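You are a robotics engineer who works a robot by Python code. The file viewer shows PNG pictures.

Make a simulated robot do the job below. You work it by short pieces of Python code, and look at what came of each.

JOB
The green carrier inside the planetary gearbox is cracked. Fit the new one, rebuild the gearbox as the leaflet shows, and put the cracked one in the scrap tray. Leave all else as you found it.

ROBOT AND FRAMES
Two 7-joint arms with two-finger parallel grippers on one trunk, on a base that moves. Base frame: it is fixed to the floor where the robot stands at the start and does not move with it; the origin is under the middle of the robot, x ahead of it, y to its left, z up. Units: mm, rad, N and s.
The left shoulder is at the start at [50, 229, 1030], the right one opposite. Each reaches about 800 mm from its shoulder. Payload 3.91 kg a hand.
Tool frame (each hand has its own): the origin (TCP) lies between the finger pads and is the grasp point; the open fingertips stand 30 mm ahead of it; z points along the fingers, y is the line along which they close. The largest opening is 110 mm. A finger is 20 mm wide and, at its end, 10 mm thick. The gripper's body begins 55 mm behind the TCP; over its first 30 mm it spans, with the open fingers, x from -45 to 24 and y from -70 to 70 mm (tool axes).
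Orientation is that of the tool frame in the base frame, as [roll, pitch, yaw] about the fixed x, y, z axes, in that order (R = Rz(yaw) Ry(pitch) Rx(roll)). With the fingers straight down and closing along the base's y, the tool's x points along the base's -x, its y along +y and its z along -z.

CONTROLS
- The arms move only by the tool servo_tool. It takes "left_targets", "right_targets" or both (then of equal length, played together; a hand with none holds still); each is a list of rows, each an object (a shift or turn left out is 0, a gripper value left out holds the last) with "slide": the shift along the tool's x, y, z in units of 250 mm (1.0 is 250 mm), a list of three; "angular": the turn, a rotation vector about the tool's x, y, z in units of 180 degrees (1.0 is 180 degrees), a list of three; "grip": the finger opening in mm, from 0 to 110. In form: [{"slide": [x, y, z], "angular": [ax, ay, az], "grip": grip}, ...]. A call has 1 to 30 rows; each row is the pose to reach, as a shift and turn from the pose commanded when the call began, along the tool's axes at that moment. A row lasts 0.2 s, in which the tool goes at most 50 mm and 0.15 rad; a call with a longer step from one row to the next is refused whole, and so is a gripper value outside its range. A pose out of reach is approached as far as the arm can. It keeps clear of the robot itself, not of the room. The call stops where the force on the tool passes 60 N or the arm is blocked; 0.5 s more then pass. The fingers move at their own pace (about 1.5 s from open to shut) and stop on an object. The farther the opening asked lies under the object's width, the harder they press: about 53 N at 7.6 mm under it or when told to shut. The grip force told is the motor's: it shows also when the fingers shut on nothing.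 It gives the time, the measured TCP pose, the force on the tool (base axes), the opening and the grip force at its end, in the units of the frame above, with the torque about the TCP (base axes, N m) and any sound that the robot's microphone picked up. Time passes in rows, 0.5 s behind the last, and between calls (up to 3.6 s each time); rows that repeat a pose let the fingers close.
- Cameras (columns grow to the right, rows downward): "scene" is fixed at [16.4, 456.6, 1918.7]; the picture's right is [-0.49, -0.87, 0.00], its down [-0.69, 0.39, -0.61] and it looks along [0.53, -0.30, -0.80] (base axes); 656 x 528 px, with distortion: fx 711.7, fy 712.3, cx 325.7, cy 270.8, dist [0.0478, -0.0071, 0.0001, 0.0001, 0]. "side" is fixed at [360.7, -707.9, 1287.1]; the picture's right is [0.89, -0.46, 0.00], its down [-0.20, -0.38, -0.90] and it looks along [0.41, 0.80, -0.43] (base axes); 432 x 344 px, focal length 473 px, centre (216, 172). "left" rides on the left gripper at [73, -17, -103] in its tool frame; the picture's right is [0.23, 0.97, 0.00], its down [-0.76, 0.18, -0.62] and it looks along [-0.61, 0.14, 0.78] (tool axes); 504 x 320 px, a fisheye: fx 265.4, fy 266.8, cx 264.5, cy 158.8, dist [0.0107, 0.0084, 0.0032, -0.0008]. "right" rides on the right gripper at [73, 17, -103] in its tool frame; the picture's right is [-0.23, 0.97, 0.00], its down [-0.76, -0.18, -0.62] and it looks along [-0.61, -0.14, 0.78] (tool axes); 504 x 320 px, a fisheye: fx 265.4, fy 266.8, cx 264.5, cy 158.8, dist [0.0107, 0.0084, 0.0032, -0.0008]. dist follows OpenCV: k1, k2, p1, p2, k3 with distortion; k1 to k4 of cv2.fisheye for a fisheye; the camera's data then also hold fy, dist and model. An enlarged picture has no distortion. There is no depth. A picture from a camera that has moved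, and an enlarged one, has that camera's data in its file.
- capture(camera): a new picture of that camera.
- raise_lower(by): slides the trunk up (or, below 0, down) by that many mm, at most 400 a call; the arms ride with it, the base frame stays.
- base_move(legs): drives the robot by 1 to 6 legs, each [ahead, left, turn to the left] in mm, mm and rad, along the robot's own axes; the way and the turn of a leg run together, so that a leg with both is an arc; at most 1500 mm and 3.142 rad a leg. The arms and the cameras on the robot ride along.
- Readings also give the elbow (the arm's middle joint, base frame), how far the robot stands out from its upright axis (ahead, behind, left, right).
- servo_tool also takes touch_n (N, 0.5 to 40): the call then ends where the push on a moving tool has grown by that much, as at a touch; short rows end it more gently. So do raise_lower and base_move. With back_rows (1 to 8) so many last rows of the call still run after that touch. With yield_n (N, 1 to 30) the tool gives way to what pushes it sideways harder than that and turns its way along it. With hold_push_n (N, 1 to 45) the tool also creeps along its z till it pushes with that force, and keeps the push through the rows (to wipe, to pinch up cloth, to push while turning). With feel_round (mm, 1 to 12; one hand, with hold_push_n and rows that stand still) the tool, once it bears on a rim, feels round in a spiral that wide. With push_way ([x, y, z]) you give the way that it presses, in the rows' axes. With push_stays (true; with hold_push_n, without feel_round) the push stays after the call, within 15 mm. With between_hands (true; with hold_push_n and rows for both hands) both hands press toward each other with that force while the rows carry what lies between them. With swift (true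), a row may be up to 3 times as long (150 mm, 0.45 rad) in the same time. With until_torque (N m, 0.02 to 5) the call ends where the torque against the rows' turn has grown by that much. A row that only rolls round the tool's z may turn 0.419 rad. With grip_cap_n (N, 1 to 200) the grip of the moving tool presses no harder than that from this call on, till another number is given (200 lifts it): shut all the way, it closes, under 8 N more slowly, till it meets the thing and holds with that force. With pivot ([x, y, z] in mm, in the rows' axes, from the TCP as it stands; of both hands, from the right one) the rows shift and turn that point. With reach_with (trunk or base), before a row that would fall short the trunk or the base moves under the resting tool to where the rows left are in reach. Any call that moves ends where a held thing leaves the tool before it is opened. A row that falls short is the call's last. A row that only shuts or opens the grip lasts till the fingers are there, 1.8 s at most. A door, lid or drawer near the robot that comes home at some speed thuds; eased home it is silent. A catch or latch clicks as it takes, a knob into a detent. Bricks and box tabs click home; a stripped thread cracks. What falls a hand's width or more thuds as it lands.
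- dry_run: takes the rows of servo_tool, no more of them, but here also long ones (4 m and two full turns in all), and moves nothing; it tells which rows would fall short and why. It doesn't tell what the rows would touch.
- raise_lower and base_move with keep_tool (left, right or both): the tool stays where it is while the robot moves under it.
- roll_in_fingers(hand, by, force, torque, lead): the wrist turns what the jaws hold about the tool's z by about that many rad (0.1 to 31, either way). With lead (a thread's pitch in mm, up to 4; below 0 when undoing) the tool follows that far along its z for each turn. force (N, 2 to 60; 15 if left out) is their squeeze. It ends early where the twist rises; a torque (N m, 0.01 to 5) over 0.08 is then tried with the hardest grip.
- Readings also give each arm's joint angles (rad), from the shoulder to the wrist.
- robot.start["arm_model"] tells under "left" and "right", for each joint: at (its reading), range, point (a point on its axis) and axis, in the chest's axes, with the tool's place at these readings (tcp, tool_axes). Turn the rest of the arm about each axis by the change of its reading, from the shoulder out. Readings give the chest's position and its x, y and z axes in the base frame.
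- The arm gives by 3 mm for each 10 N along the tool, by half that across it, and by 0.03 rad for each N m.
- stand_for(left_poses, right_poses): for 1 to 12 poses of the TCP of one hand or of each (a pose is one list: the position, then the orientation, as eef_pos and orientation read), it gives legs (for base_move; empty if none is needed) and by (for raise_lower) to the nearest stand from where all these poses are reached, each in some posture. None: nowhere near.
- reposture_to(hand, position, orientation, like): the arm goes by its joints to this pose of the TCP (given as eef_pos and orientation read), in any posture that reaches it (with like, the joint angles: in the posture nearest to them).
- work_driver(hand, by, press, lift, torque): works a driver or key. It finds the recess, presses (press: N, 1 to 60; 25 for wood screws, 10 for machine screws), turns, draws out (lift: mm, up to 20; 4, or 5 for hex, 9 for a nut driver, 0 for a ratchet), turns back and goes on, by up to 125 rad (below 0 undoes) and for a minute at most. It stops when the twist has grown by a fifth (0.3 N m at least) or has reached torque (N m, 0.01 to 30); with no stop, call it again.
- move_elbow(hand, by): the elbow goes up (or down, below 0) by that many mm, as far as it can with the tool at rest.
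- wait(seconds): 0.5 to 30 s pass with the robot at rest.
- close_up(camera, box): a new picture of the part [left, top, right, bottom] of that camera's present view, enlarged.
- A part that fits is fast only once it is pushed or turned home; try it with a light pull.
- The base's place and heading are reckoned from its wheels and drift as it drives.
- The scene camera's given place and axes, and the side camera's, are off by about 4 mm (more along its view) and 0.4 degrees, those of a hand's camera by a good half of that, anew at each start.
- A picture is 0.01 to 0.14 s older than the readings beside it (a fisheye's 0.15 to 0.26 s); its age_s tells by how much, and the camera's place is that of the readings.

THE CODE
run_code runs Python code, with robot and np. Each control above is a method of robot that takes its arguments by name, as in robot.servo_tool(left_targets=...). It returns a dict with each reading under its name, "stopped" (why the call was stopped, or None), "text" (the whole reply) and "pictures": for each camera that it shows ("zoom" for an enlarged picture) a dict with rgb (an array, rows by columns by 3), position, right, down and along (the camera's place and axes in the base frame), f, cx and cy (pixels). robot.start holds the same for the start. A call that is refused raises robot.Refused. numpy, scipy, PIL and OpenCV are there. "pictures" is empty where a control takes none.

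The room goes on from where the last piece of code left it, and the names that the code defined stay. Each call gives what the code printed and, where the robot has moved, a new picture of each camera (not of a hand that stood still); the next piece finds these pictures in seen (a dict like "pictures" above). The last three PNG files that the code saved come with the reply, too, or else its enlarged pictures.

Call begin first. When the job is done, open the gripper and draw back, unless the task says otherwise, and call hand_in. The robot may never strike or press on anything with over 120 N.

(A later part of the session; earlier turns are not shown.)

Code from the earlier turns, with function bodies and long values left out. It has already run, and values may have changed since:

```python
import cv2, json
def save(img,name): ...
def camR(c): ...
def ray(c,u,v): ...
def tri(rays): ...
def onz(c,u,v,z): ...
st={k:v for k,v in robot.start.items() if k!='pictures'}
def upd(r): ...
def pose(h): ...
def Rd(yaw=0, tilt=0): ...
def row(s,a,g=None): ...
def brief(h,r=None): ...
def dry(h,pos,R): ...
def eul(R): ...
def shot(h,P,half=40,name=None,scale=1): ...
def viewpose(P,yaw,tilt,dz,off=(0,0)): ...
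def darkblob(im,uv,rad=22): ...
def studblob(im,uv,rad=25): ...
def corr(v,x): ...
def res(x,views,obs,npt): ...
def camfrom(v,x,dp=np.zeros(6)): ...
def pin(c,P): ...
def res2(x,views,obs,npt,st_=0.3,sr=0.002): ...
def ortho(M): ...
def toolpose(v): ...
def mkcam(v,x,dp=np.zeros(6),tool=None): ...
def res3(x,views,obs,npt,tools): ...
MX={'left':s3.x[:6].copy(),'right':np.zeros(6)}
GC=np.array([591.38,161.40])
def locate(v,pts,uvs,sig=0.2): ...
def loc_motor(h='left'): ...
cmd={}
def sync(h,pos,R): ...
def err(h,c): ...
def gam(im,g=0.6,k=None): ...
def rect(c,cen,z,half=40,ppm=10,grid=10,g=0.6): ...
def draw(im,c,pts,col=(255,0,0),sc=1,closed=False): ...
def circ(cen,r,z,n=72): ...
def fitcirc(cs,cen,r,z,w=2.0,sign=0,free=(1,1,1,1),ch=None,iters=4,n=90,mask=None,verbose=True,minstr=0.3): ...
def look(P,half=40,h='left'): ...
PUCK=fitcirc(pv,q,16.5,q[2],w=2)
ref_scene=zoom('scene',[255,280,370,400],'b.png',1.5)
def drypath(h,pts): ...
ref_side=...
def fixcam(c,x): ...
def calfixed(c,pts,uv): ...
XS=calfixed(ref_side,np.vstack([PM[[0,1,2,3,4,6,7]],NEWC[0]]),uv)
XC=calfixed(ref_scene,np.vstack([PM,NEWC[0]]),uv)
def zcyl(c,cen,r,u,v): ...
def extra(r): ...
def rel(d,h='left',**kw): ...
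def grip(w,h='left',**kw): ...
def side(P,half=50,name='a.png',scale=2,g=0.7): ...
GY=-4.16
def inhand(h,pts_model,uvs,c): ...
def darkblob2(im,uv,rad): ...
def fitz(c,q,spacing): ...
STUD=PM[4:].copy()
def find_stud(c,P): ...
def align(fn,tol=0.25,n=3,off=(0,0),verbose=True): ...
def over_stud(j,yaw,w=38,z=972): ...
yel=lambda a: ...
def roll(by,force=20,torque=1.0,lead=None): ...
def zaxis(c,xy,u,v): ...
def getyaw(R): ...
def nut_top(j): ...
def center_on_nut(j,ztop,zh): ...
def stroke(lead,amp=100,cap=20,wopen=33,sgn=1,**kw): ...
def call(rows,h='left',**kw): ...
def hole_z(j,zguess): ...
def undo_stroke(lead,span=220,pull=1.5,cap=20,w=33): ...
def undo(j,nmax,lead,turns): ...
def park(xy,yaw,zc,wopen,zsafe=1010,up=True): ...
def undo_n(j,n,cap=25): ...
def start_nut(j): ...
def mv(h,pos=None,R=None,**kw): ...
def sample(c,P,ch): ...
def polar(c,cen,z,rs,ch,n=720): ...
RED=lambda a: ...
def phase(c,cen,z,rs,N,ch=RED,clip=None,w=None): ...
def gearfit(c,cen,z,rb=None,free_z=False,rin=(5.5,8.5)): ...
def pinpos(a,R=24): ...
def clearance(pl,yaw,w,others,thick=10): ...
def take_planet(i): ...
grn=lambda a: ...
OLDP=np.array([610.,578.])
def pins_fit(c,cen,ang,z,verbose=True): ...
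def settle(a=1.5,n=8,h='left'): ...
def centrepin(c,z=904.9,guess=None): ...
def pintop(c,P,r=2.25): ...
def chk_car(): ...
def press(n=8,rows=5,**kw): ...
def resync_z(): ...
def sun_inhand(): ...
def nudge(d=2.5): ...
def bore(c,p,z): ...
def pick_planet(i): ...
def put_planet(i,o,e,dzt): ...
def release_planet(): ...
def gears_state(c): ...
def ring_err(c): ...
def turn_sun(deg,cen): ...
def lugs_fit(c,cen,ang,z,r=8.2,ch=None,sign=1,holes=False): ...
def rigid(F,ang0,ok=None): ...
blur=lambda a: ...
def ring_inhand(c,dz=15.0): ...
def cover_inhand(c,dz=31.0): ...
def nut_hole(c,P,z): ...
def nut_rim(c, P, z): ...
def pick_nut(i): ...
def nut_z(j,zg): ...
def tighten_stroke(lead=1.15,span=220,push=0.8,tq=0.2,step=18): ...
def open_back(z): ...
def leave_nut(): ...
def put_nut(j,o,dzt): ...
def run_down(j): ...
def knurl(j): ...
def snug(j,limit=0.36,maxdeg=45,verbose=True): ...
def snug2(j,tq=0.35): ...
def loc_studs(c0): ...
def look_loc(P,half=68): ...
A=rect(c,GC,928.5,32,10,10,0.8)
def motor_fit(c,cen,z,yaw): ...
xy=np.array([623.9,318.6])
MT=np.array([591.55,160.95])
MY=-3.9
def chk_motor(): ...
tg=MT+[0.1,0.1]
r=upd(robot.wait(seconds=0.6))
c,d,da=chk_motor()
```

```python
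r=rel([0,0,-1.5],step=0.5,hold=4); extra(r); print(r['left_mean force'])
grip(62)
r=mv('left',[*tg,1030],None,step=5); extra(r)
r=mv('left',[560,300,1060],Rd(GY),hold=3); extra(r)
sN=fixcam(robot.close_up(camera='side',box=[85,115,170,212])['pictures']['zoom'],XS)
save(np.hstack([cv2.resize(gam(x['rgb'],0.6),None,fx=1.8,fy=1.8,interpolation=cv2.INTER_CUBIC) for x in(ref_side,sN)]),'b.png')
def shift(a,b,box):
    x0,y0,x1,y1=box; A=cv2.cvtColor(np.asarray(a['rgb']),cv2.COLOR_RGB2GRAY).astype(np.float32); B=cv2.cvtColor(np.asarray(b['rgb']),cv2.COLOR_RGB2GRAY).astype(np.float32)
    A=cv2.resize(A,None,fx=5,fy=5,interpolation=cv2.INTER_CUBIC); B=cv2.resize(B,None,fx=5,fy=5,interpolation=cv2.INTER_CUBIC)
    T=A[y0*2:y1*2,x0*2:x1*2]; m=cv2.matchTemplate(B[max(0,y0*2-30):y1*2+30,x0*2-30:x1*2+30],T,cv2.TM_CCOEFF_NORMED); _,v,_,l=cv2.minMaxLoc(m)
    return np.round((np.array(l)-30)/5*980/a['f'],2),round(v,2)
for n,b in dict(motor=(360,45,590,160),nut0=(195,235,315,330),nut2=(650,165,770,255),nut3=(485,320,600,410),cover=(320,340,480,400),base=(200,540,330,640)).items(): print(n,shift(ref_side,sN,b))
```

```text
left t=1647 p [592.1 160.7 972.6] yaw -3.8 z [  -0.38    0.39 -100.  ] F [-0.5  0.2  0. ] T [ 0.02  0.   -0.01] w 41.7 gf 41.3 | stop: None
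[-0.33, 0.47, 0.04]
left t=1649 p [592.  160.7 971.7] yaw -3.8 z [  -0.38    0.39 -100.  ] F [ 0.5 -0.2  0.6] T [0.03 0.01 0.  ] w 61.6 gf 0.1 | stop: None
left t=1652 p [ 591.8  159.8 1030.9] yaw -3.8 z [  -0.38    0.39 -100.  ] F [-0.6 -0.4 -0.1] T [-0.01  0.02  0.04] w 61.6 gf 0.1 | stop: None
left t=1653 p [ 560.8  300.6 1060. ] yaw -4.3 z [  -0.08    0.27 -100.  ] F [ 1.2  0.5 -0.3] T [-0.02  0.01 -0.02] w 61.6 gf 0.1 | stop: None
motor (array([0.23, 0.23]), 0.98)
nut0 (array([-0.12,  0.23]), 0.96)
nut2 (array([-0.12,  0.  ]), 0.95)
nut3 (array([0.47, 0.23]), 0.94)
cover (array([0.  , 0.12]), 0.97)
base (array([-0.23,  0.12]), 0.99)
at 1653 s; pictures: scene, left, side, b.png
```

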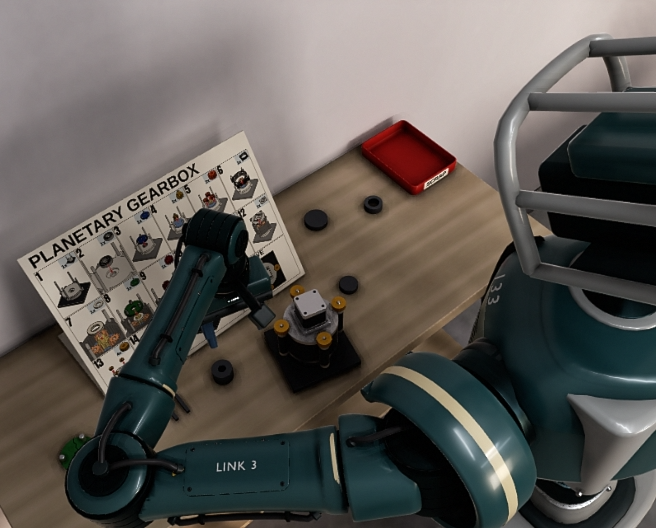

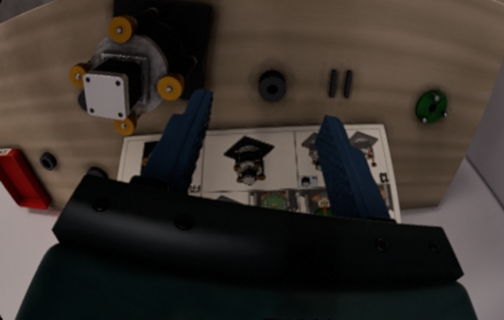

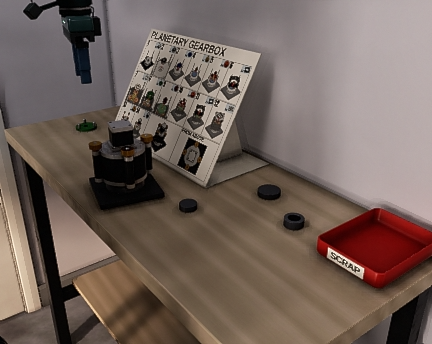

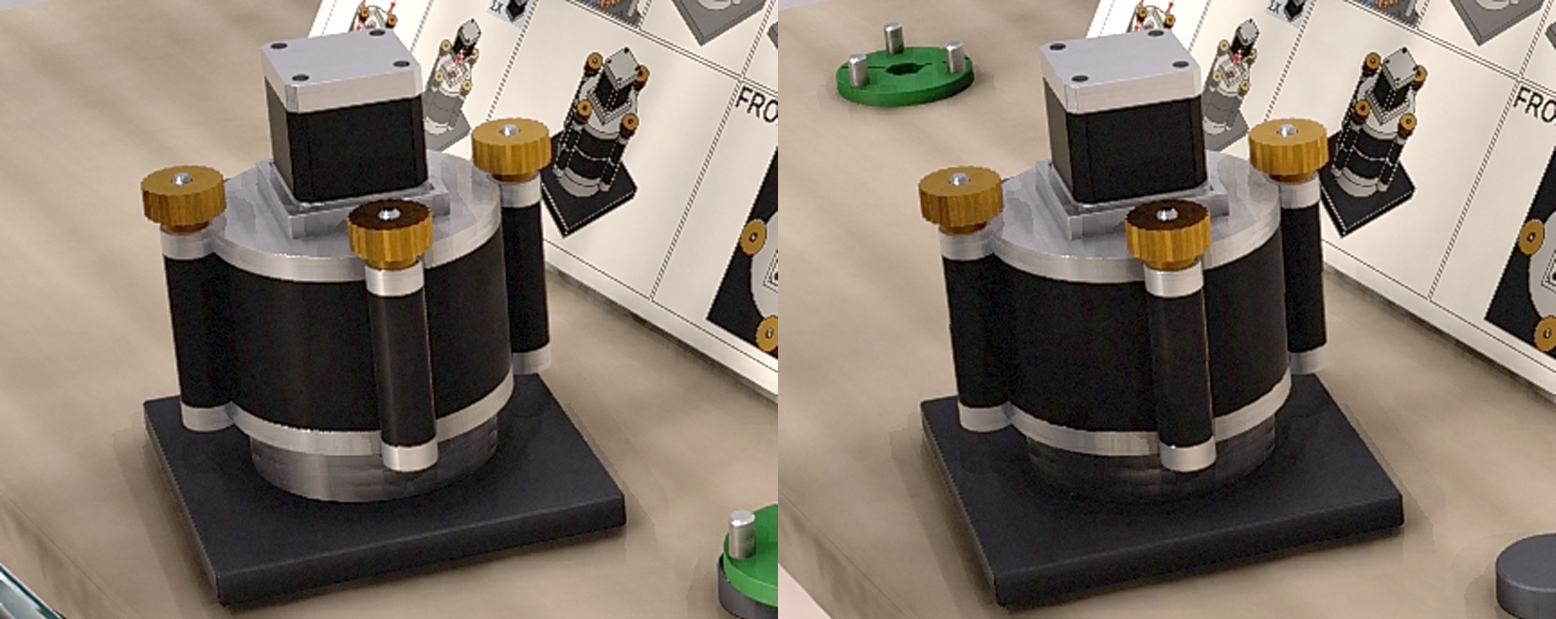

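```python
mv('left',[*tg,1040],Rd(GY),grip=0,quiet=True); grip(0,grip_cap_n=30)
mv('left',[*tg,1008],None,step=6,quiet=True,hold=1)
r=mv('left',[*tg,996],None,step=1,touch_n=3); extra(r)
r=rel([0,0,-4.5],step=0.7,hold=4); extra(r); print(r['left_mean force'])
r=rel([0,0,12],step=1.5); extra(r)
r=mv('left',[*tg,1040],None,step=10); extra(r)
mv('left',[*OLDP,1040],Rd(10),grip=72,quiet=True); grip(72); mv('left',[*OLDP,890],None,step=12,quiet=True); settle()
c=look([*OLDP,828],42); C,a,m=pins_fit(c,OLDP,26.1+59.16,839.2); save(gam(c['rgb']),'a.png')
```

```text
left t=1656 p [ 592.6  162.6 1039.1] yaw -4.2 z [   0.07   -0.47 -100.  ] F [ 1.1  0.2 -2.1] T [ 0.02  0.01 -0.01] w 0.1 gf 40.7 | stop: None
left t=1660 p [592.8 162.4 999.7] yaw -4.2 z [   0.07   -0.47 -100.  ] F [-0.5 -0.6  0.7] T [-0.02  0.03 -0.03] w 0.1 gf 40.6 | stop: stopped in row 12 (left hand): the force on the tool changed by as much as was asked; the commanded pose now lies on the row's line, as far along as the tool got
  > stopped in row 12 (left hand): the force on the tool changed by as much as was asked; the commanded pose now lies on the row's line, as far along as the tool got
left t=1663 p [592.8 162.4 999.7] yaw -4.2 z [   0.28   -0.28 -100.  ] F [-1.6  0.2 10.6] T [ 0.04  0.09 -0.04] w 0.1 gf 41.1 | stop: None
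[-0.86, 0.82, 11.28]
left t=1665 p [ 592.1  162.3 1007.1] yaw -4.0 z [  -0.12   -0.25 -100.  ] F [ 0.4 -0.6 -0.6] T [0.02 0.   0.02] w 0.1 gf 41.4 | stop: None
left t=1666 p [ 592.   161.6 1039.4] yaw -4.1 z [   0.17   -0.47 -100.  ] F [-0.4  0.5  0. ] T [ 0.03 -0.02 -0.01] w 0.1 gf 41.0 | stop: None
left t=1670 p [ 609.7  578.6 1039.7] yaw 10.1 z [   0.19    0.09 -100.  ] F [-0.1  0.3 -0.1] T [ 0.05  0.01 -0.01] w 71.4 gf 0.1 | stop: None
pins at z 839.2 [610.44 577.18] R [24.05 24.01 23.94] r [4.08 4.06 3.95] ang [85.37 85.6  85.4 ] -> scaled [610.44 577.18 839.2 ] rel tool [  1.07  -0.85 -50.25] fixed z rel [ 1.07 -0.85]
at 1675 s; pictures: scene, left, side, a.png
```

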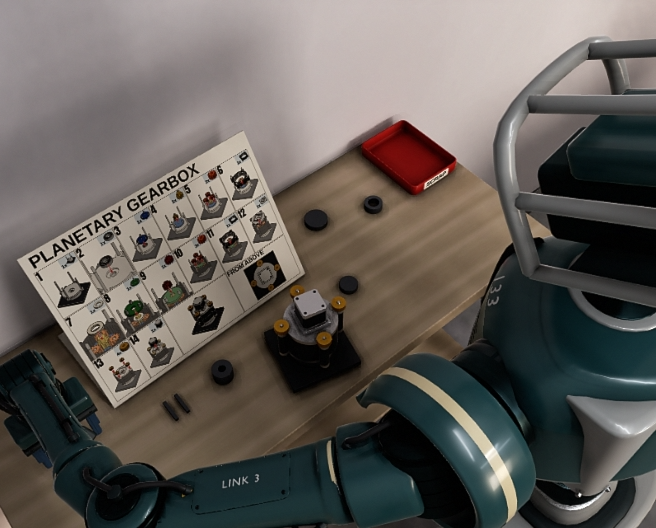

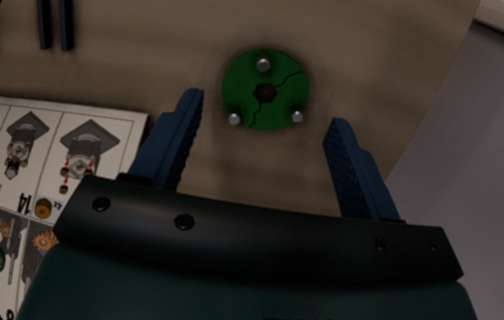

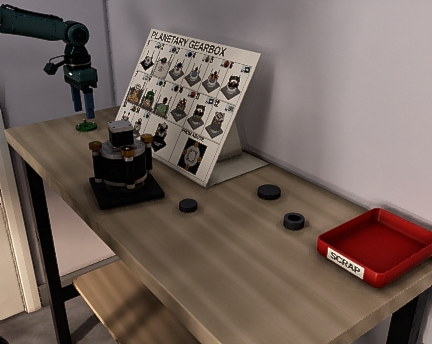

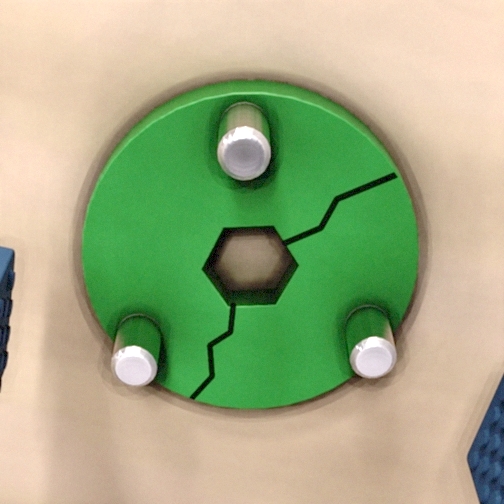

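```python
xy=np.array([610.6,577.4])
r=mv('left',[*xy,856],None,step=4,touch_n=4,hold=1); assert not r['stopped']
r=mv('left',[*xy,846],None,step=1,touch_n=2.5); rel([0,0,0.9],hold=2,quiet=True)
grip(0,grip_cap_n=30)
r=rel([0,0,30],step=4,hold=2)
c=look(pose('left')[0]-[0,0,20],42); A=gam(c['rgb'])
mv('left',[*xy,1060],None,step=20,quiet=True); mv('left',[580,250,1070],Rd(10),step=20,hold=2)
S0=fixcam(robot.start['pictures']['scene'],XC); D0=fixcam(robot.start['pictures']['side'],XS)
for a,b in[((361,146),(377,209)),((416,194),(376,277)),((361,146),(318,238)),((404,120),(377,209)),((416,194),(318,238)),((456,162),(376,277))]: print(a,b,tri([ray(S0,*a),ray(D0,*b)]))
print([onz(S0,*uv,845) for uv in[(404,120),(456,162),(416,194),(361,146)]])
rc=robot.capture(camera='right')['pictures']['right']; save(np.hstack([cv2.resize(gam(rc['rgb']),None,fx=1.575,fy=1.575)[:504],A]),'a.png')
c4={'position':np.array([366.2,-184.,1175.1]),'right':np.array([0.2,0.97,-0.11]),'down':np.array([0.97,-0.18,0.16]),'along':np.array([0.13,-0.14,-0.98]),**{k:rc[k] for k in('f','fy','cx','cy','dist','model')}}
print('other table feet',[onz(c4,*uv,0) for uv in[(122,62),(53,113)]],'shelf',onz(c4,30,115,300))
```

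```text
left t=1677 p [610.9 577.9 855.6] yaw 10.0 z [   0.19    0.09 -100.  ] F [0.1 0.7 0.4] T [-0.02  0.    0.01] w 71.4 gf 0.0 | stop: None
left t=1679 p [611.6 577.2 850. ] yaw 10.0 z [   0.19    0.09 -100.  ] F [-0.2 -0.7  0.7] T [-0.02 -0.02  0.01] w 71.4 gf 0.2 | stop: stopped in row 9 (left hand): the force on the tool changed by as much as was asked; the commanded pose now lies on the row's line, as far along as the tool got
left t=1682 p [611.9 577.3 850.2] yaw 10.0 z [   0.19    0.09 -100.  ] F [0.5 0.  0.8] T [ 0.01  0.02 -0.01] w 57.1 gf 30.8 | stop: None
left t=1684 p [610.9 577.6 880.2] yaw 10.0 z [   0.19    0.09 -100.  ] F [-0.4  0.   0.3] T [0.02 0.   0.01] w 57.1 gf 30.6 | stop: None
left t=1690 p [ 580.6  249.7 1067.5] yaw 10.0 z [   0.19    0.09 -100.  ] F [ 0.  -0.2  0.5] T [-0.01  0.    0.01] w 57.2 gf 31.7 | stop: None
(361, 146) (377, 209) (array([ 968.46, -173.1 ,  845.44]), [0.91, 0.91])
(416, 194) (376, 277) (array([ 876.46, -257.6 ,  764.1 ]), [20.59, 20.59])
(361, 146) (318, 238) (array([ 897.94, -150.57,  839.71]), [57.44, 57.44])
(404, 120) (377, 209) (array([ 906.62, -240.68,  911.54]), [18.77, 18.77])
(416, 194) (318, 238) (array([ 802.04, -201.24,  843.52]), [6.81, 6.81])
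(456, 162) (376, 277) (array([ 823.15, -320.13,  845.42]), [2.2, 2.2])
[array([ 992.34, -300.4 ,  845.  ]), array([ 826.19, -321.78,  845.  ]), array([ 792.63, -196.81,  845.  ]), array([ 970.04, -173.91,  845.  ])]
other table feet [array([-116.72, -985.76,    0.  ]), array([   -6.89, -1600.96,     0.  ])] shelf [   41.9  -1438.66   300.  ]
at 1690 s; pictures: scene, left, side, a.png
```

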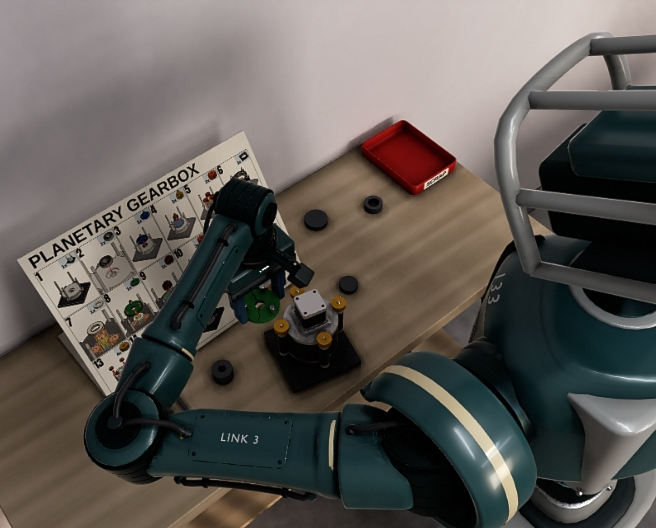

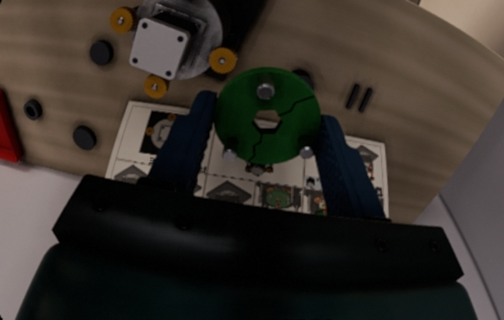

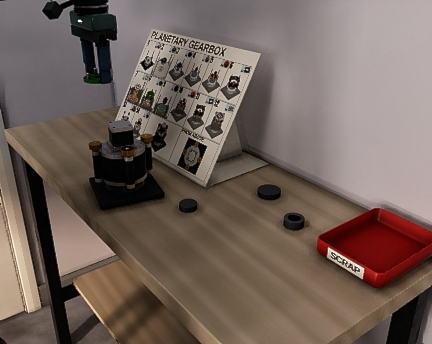

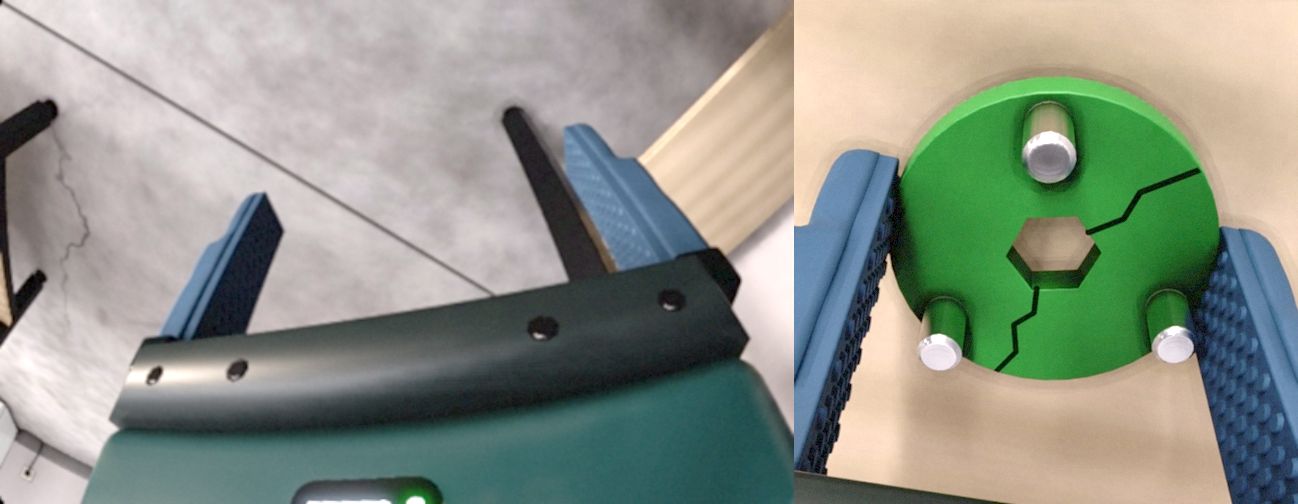

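```python
r=upd(robot.base_move(legs=[[0,-290,0],[15,0,0],[0,0,-0.5]])); print(r['text'])
p,R=pose('left'); cmd['left']=(p,Rd(getyaw(R)))
print(drypath('left',[([800,-220,1000],Rd(0)),([885,-245,930],Rd(9)),([885,-245,853],Rd(9))]))
```

```text
clock: 1694.7
left_eef_pos: [716.1, -229.4, 1068.5]
left_orientation: [-3.141, 0.001, 2.834]
left_force: [-0.5, -0.2, -0.6]
left_wrist_torque: [-0.01, -0.01, -0.01]
left_gripper_width: 57.2
left_finger_force: 32.0
left_joint angles: [1.332, 0.775, -1.257, 1.948, 1.463, -1.766, 1.127]
left_elbow: [658.2, 62.9, 1201.0]
right_eef_pos: [257.3, -655.4, 589.8]
right_orientation: [-3.135, 0.001, 2.134]
right_force: [0.3, 0.0, 0.2]
right_wrist_torque: [-0.01, 0.02, 0.01]
right_gripper_width: 109.9
right_finger_force: 0.0
right_joint angles: [-0.557, 0.152, 0.267, 1.382, -2.806, 0.899, -2.801]
right_elbow: [88.3, -513.3, 980.3]
trunk travel left (down, up): [-472.0, 31.0]
robot x, y, heading: [259.8, -271.7, -0.3]
stands out: [467.0, 295.0, 498.0, 429.0]
chest position: [261.3, -270.4, 1250.9]
chest axes: [[0.9556, -0.2946, -0.0001], [0.2946, 0.9556, 0.0001], [0.0, -0.0002, 1.0]]
every row is in reach
at 1695 s; pictures: scene, right, left, side
```

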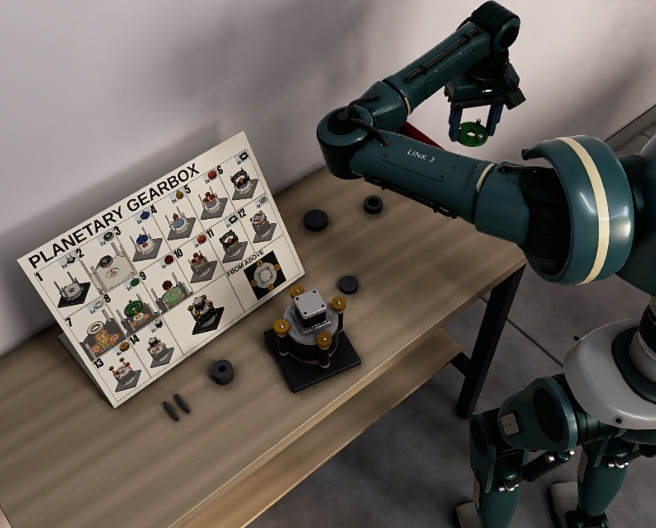

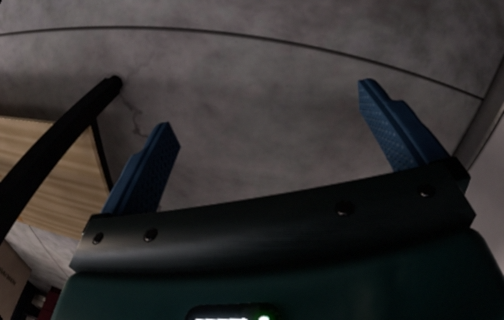

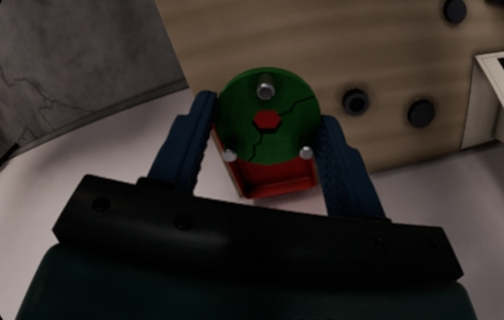

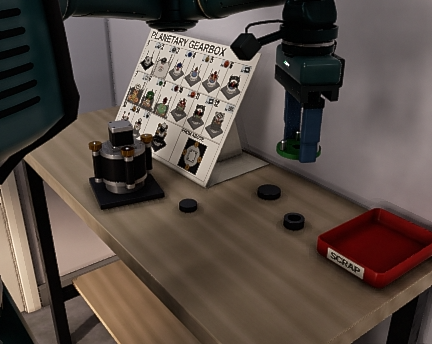

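```python
sync('left',[720,-229,1065],Rd(-17))
mv('left',[800,-235,1010],Rd(0),step=20,quiet=True); mv('left',[888,-246,935],Rd(9),step=15,hold=3)
r=robot.close_up(camera='left',box=[110,0,420,200]); z=r['pictures']['zoom']; z['tcp']=pose('left'); z['hand']='left'; c=mkcam(z,MX['left'])
save(rect(c,[888,-246],845,110,3,25),'a.png'); side([888,-246,860],110,'b.png',1.5)
```

```text
left t=1695 p [ 720.6 -228.9 1064.9] yaw -17.1 z [   0.3    -0.03 -100.  ] F [-0.2 -0.1 -0.1] T [-0.02 -0.01 -0.02] w 57.2 gf 31.9 | stop: None
left t=1699 p [ 887.9 -245.4  934.2] yaw 8.9 z [  -0.07   -0.17 -100.  ] F [-0.5  0.6 -0.9] T [-0.02 -0.02  0.01] w 57.2 gf 32.1 | stop: None
at 1699 s; pictures: scene, left, side, a.png, b.png
```

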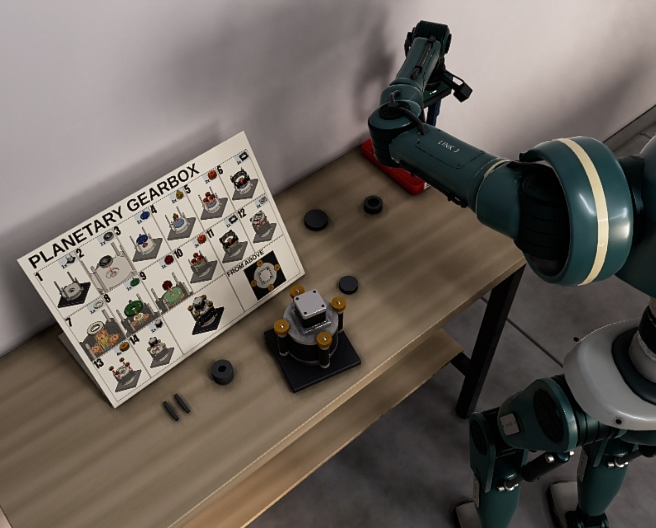

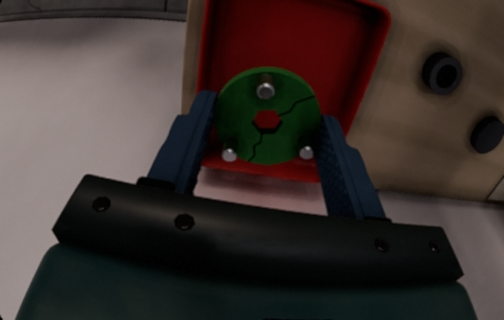

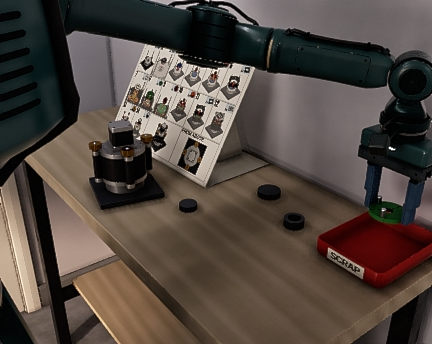

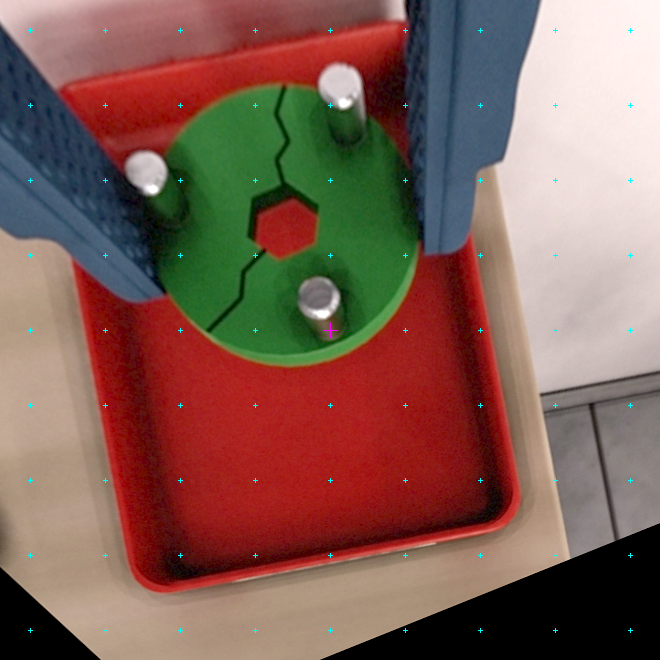

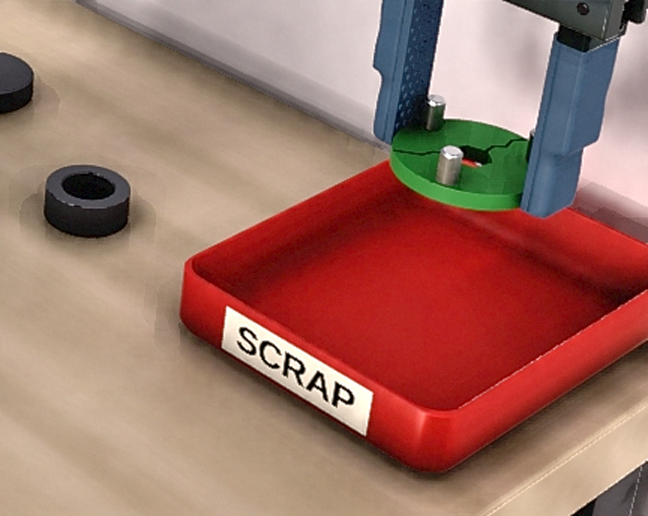

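```python
xy=np.array([892.,-232.])
mv('left',[*xy,930],Rd(10),quiet=True); r=mv('left',[*xy,868],None,step=6,touch_n=4,hold=1); assert not r['stopped']
r=mv('left',[*xy,846],None,step=1.2,touch_n=2.5); extra(r); assert r['stopped']
grip(69)
r=mv('left',[*xy,940],None,step=8); extra(r)
r=mv('left',[820,-235,1060],Rd(0),grip=110,step=20,hold=3); extra(r)
side([892,-245,840],110,'b.png',1.5)
```

```text
left t=1703 p [ 892.3 -231.1  867.5] yaw 9.8 z [   0.09    0.06 -100.  ] F [ 0.4  0.3 -0.5] T [-0.02  0.    0.02] w 57.2 gf 31.9 | stop: None
left t=1706 p [ 893.8 -231.9  855.5] yaw 9.8 z [   0.09    0.06 -100.  ] F [ 0.2 -0.6  0.2] T [ 0.02 -0.02  0.02] w 57.2 gf 31.8 | stop: stopped in row 15 (left hand): the force on the tool changed by as much as was asked; the commanded pose now lies on the row's line, as far along as the tool got
  > stopped in row 15 (left hand): the force on the tool changed by as much as was asked; the commanded pose now lies on the row's line, as far along as the tool got
left t=1707 p [ 893.8 -231.9  855.5] yaw 9.8 z [   0.09    0.06 -100.  ] F [ 0.4 -0.1 -0.1] T [-0.01 -0.01  0.  ] w 69.2 gf 0.1 | stop: None
left t=1710 p [ 891.8 -232.3  939.6] yaw 9.9 z [   0.32   -0.11 -100.  ] F [ 0.2 -0.6  0.3] T [ 0.02 -0.04 -0.03] w 69.2 gf 0.1 | stop: None
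left t=1712 p [ 817.9 -235.5 1059.6] yaw -0.0 z [   0.1     0.26 -100.  ] F [-0.1 -0.2  0. ] T [ 0.04 -0.02  0.01] w 109.5 gf 0.1 | stop: None
at 1712 s; pictures: scene, left, side, b.png
```

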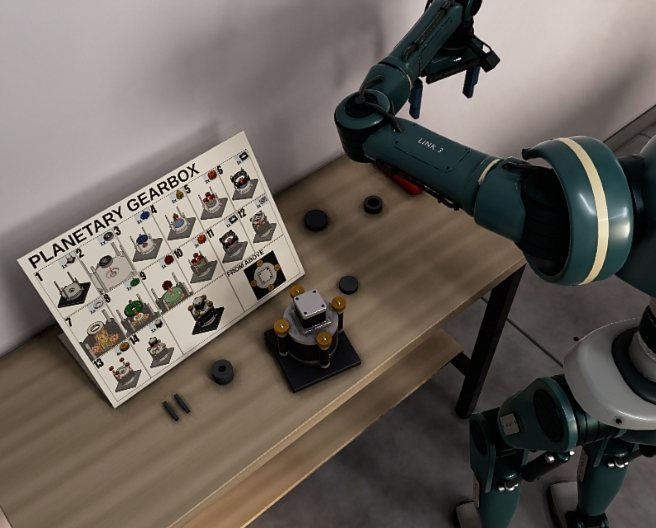

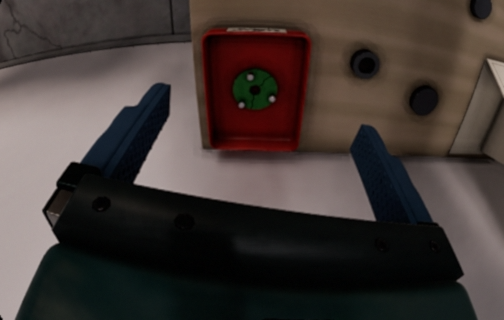

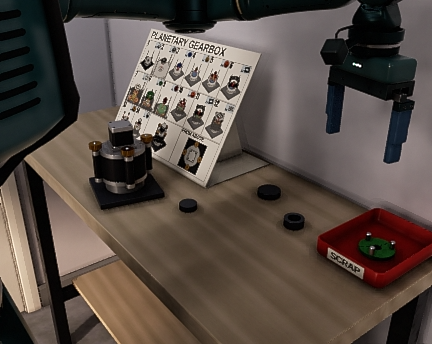

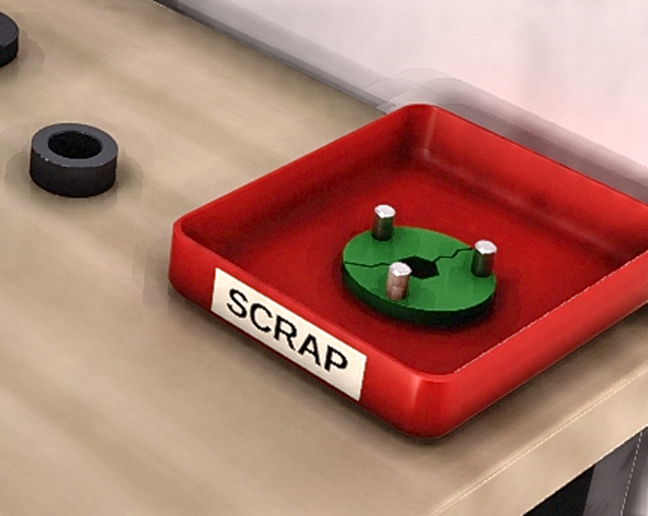

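```python
r=mv('left',[690,-190,1090],Rd(-15),step=20); extra(r)
r=upd(robot.base_move(legs=[[-60,0,0.3],[-110,120,0]])); extra(r); brief('left'); brief('right')
r=upd(robot.wait(seconds=2)); extra(r)
sf=robot.capture(camera='scene')['pictures']['scene']
save(np.hstack([robot.start['pictures']['scene']['rgb'],sf['rgb']]),'a.png')
sN=fixcam(robot.close_up(camera='side',box=[85,115,170,212])['pictures']['zoom'],XS)
for n,b in dict(motor=(360,45,590,160),nut0=(195,235,315,330),nut2=(650,165,770,255),nut3=(485,320,600,410),cover=(320,340,480,400),base=(200,540,330,640)).items(): print(n,shift(ref_side,sN,b))
zf=robot.close_up(camera='scene',box=[255,280,370,400])['pictures']['zoom']
save(np.hstack([gam(ref_scene['rgb'],0.7),gam(zf['rgb'],0.7)]),'b.png')
```

```text
left t=1714 p [ 691.5 -192.2 1088. ] yaw -14.8 z [   0.43    0.05 -100.  ] F [ 1.3 -0.4 -0.7] T [ 0.04  0.03 -0.01] w 109.5 gf 0.0 | stop: None
left t=1716 p [ 490.2   54.9 1087.6] yaw 1.4 z [  -0.01    0.26 -100.  ] F [ 0.3 -0.8 -0.1] T [-0.02  0.04  0.01] w 109.5 gf 0.0 | stop: None
right t=1716 p [ 204.5 -511.2  590.5] yaw -41.5 z [  -0.45   -0.35 -100.  ] F [ 0.2 -0.4 -0.1] T [0.07 0.03 0.01] w 109.9 gf 0.0 | stop: None
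motor (array([0.23, 0.23]), 0.97)
nut0 (array([-0.12,  0.23]), 0.94)
nut2 (array([-0.12,  0.12]), 0.96)
nut3 (array([0.47, 0.23]), 0.81)
cover (array([-0.82,  0.  ]), 0.91)
base (array([-0.23,  0.  ]), 0.99)
at 1719 s; pictures: scene, right, left, side, a.png, b.png
```

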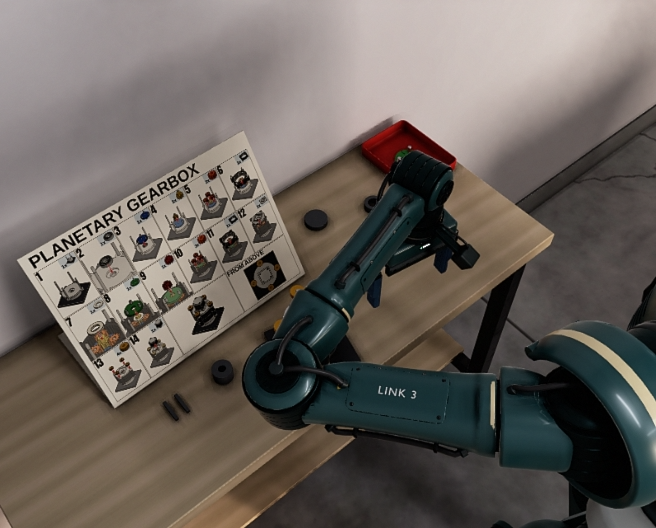

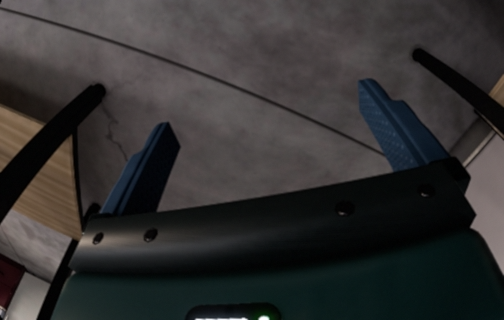

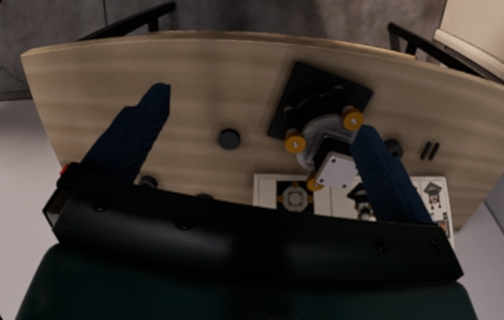

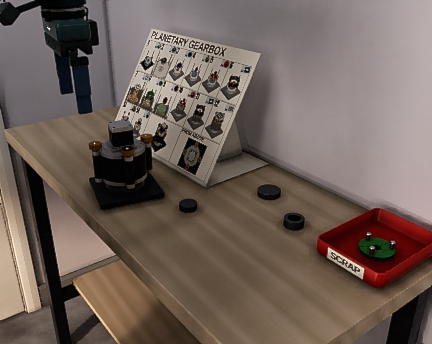

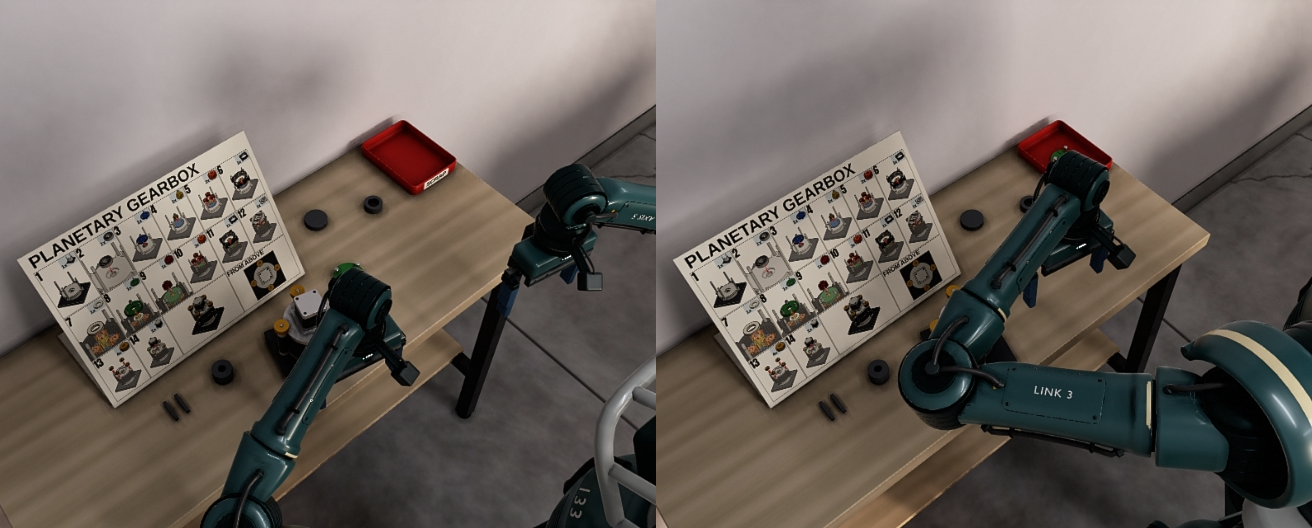

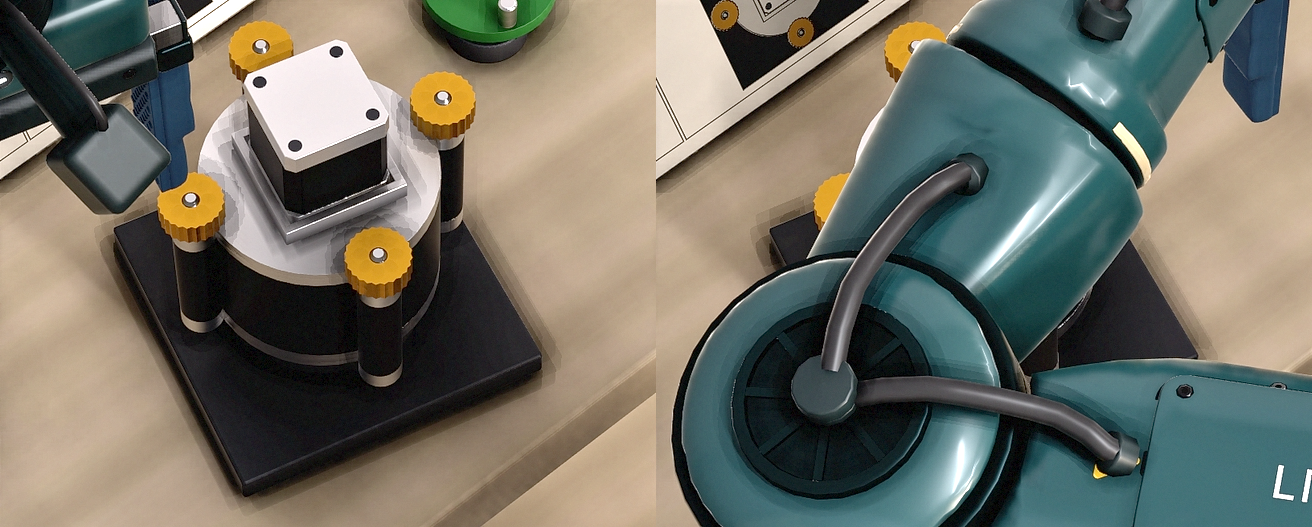

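```python
r=upd(robot.base_move(legs=[[-110,60,0]])); extra(r); brief('left'); brief('right'); print(st['robot x, y, heading'])
sN=fixcam(robot.close_up(camera='side',box=[85,115,170,212])['pictures']['zoom'],XS)
save(np.hstack([cv2.resize(gam(x['rgb'],0.6),None,fx=1.6,fy=1.6,interpolation=cv2.INTER_CUBIC) for x in(ref_side,sN)]),'b.png')
```

```text
left t=1720 p [ 382.1  116.7 1087.2] yaw 1.4 z [   0.2     0.06 -100.  ] F [-0.3  0.6 -0.7] T [-0.02 -0.02  0.02] w 109.5 gf 0.0 | stop: None
right t=1720 p [  95.3 -450.3  590.1] yaw -41.6 z [  -0.36   -0.56 -100.  ] F [-0.1 -0.6  0.4] T [-0.03 -0.02 -0.02] w 109.9 gf 0.1 | stop: None
[-5.5, -80.1, -0.011]
at 1720 s; pictures: scene, right, left, side, b.png
```

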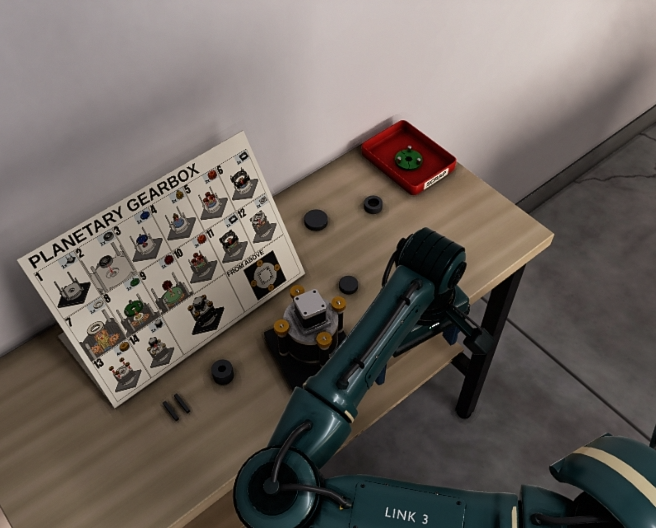

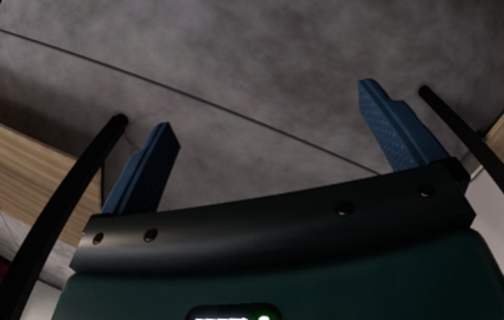

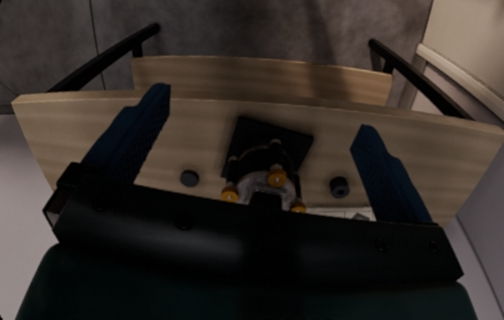

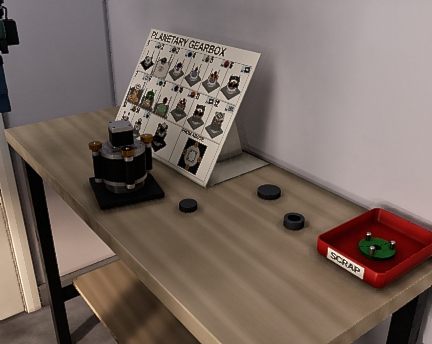

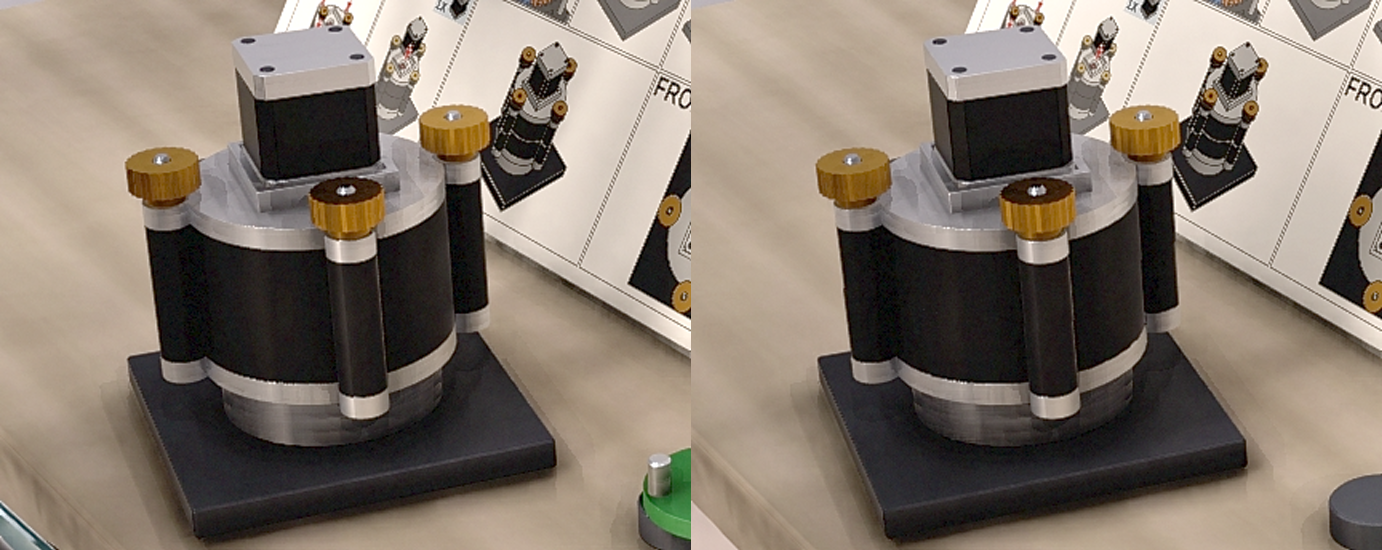

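Request:
hand_in()

```text
Handed in.
```

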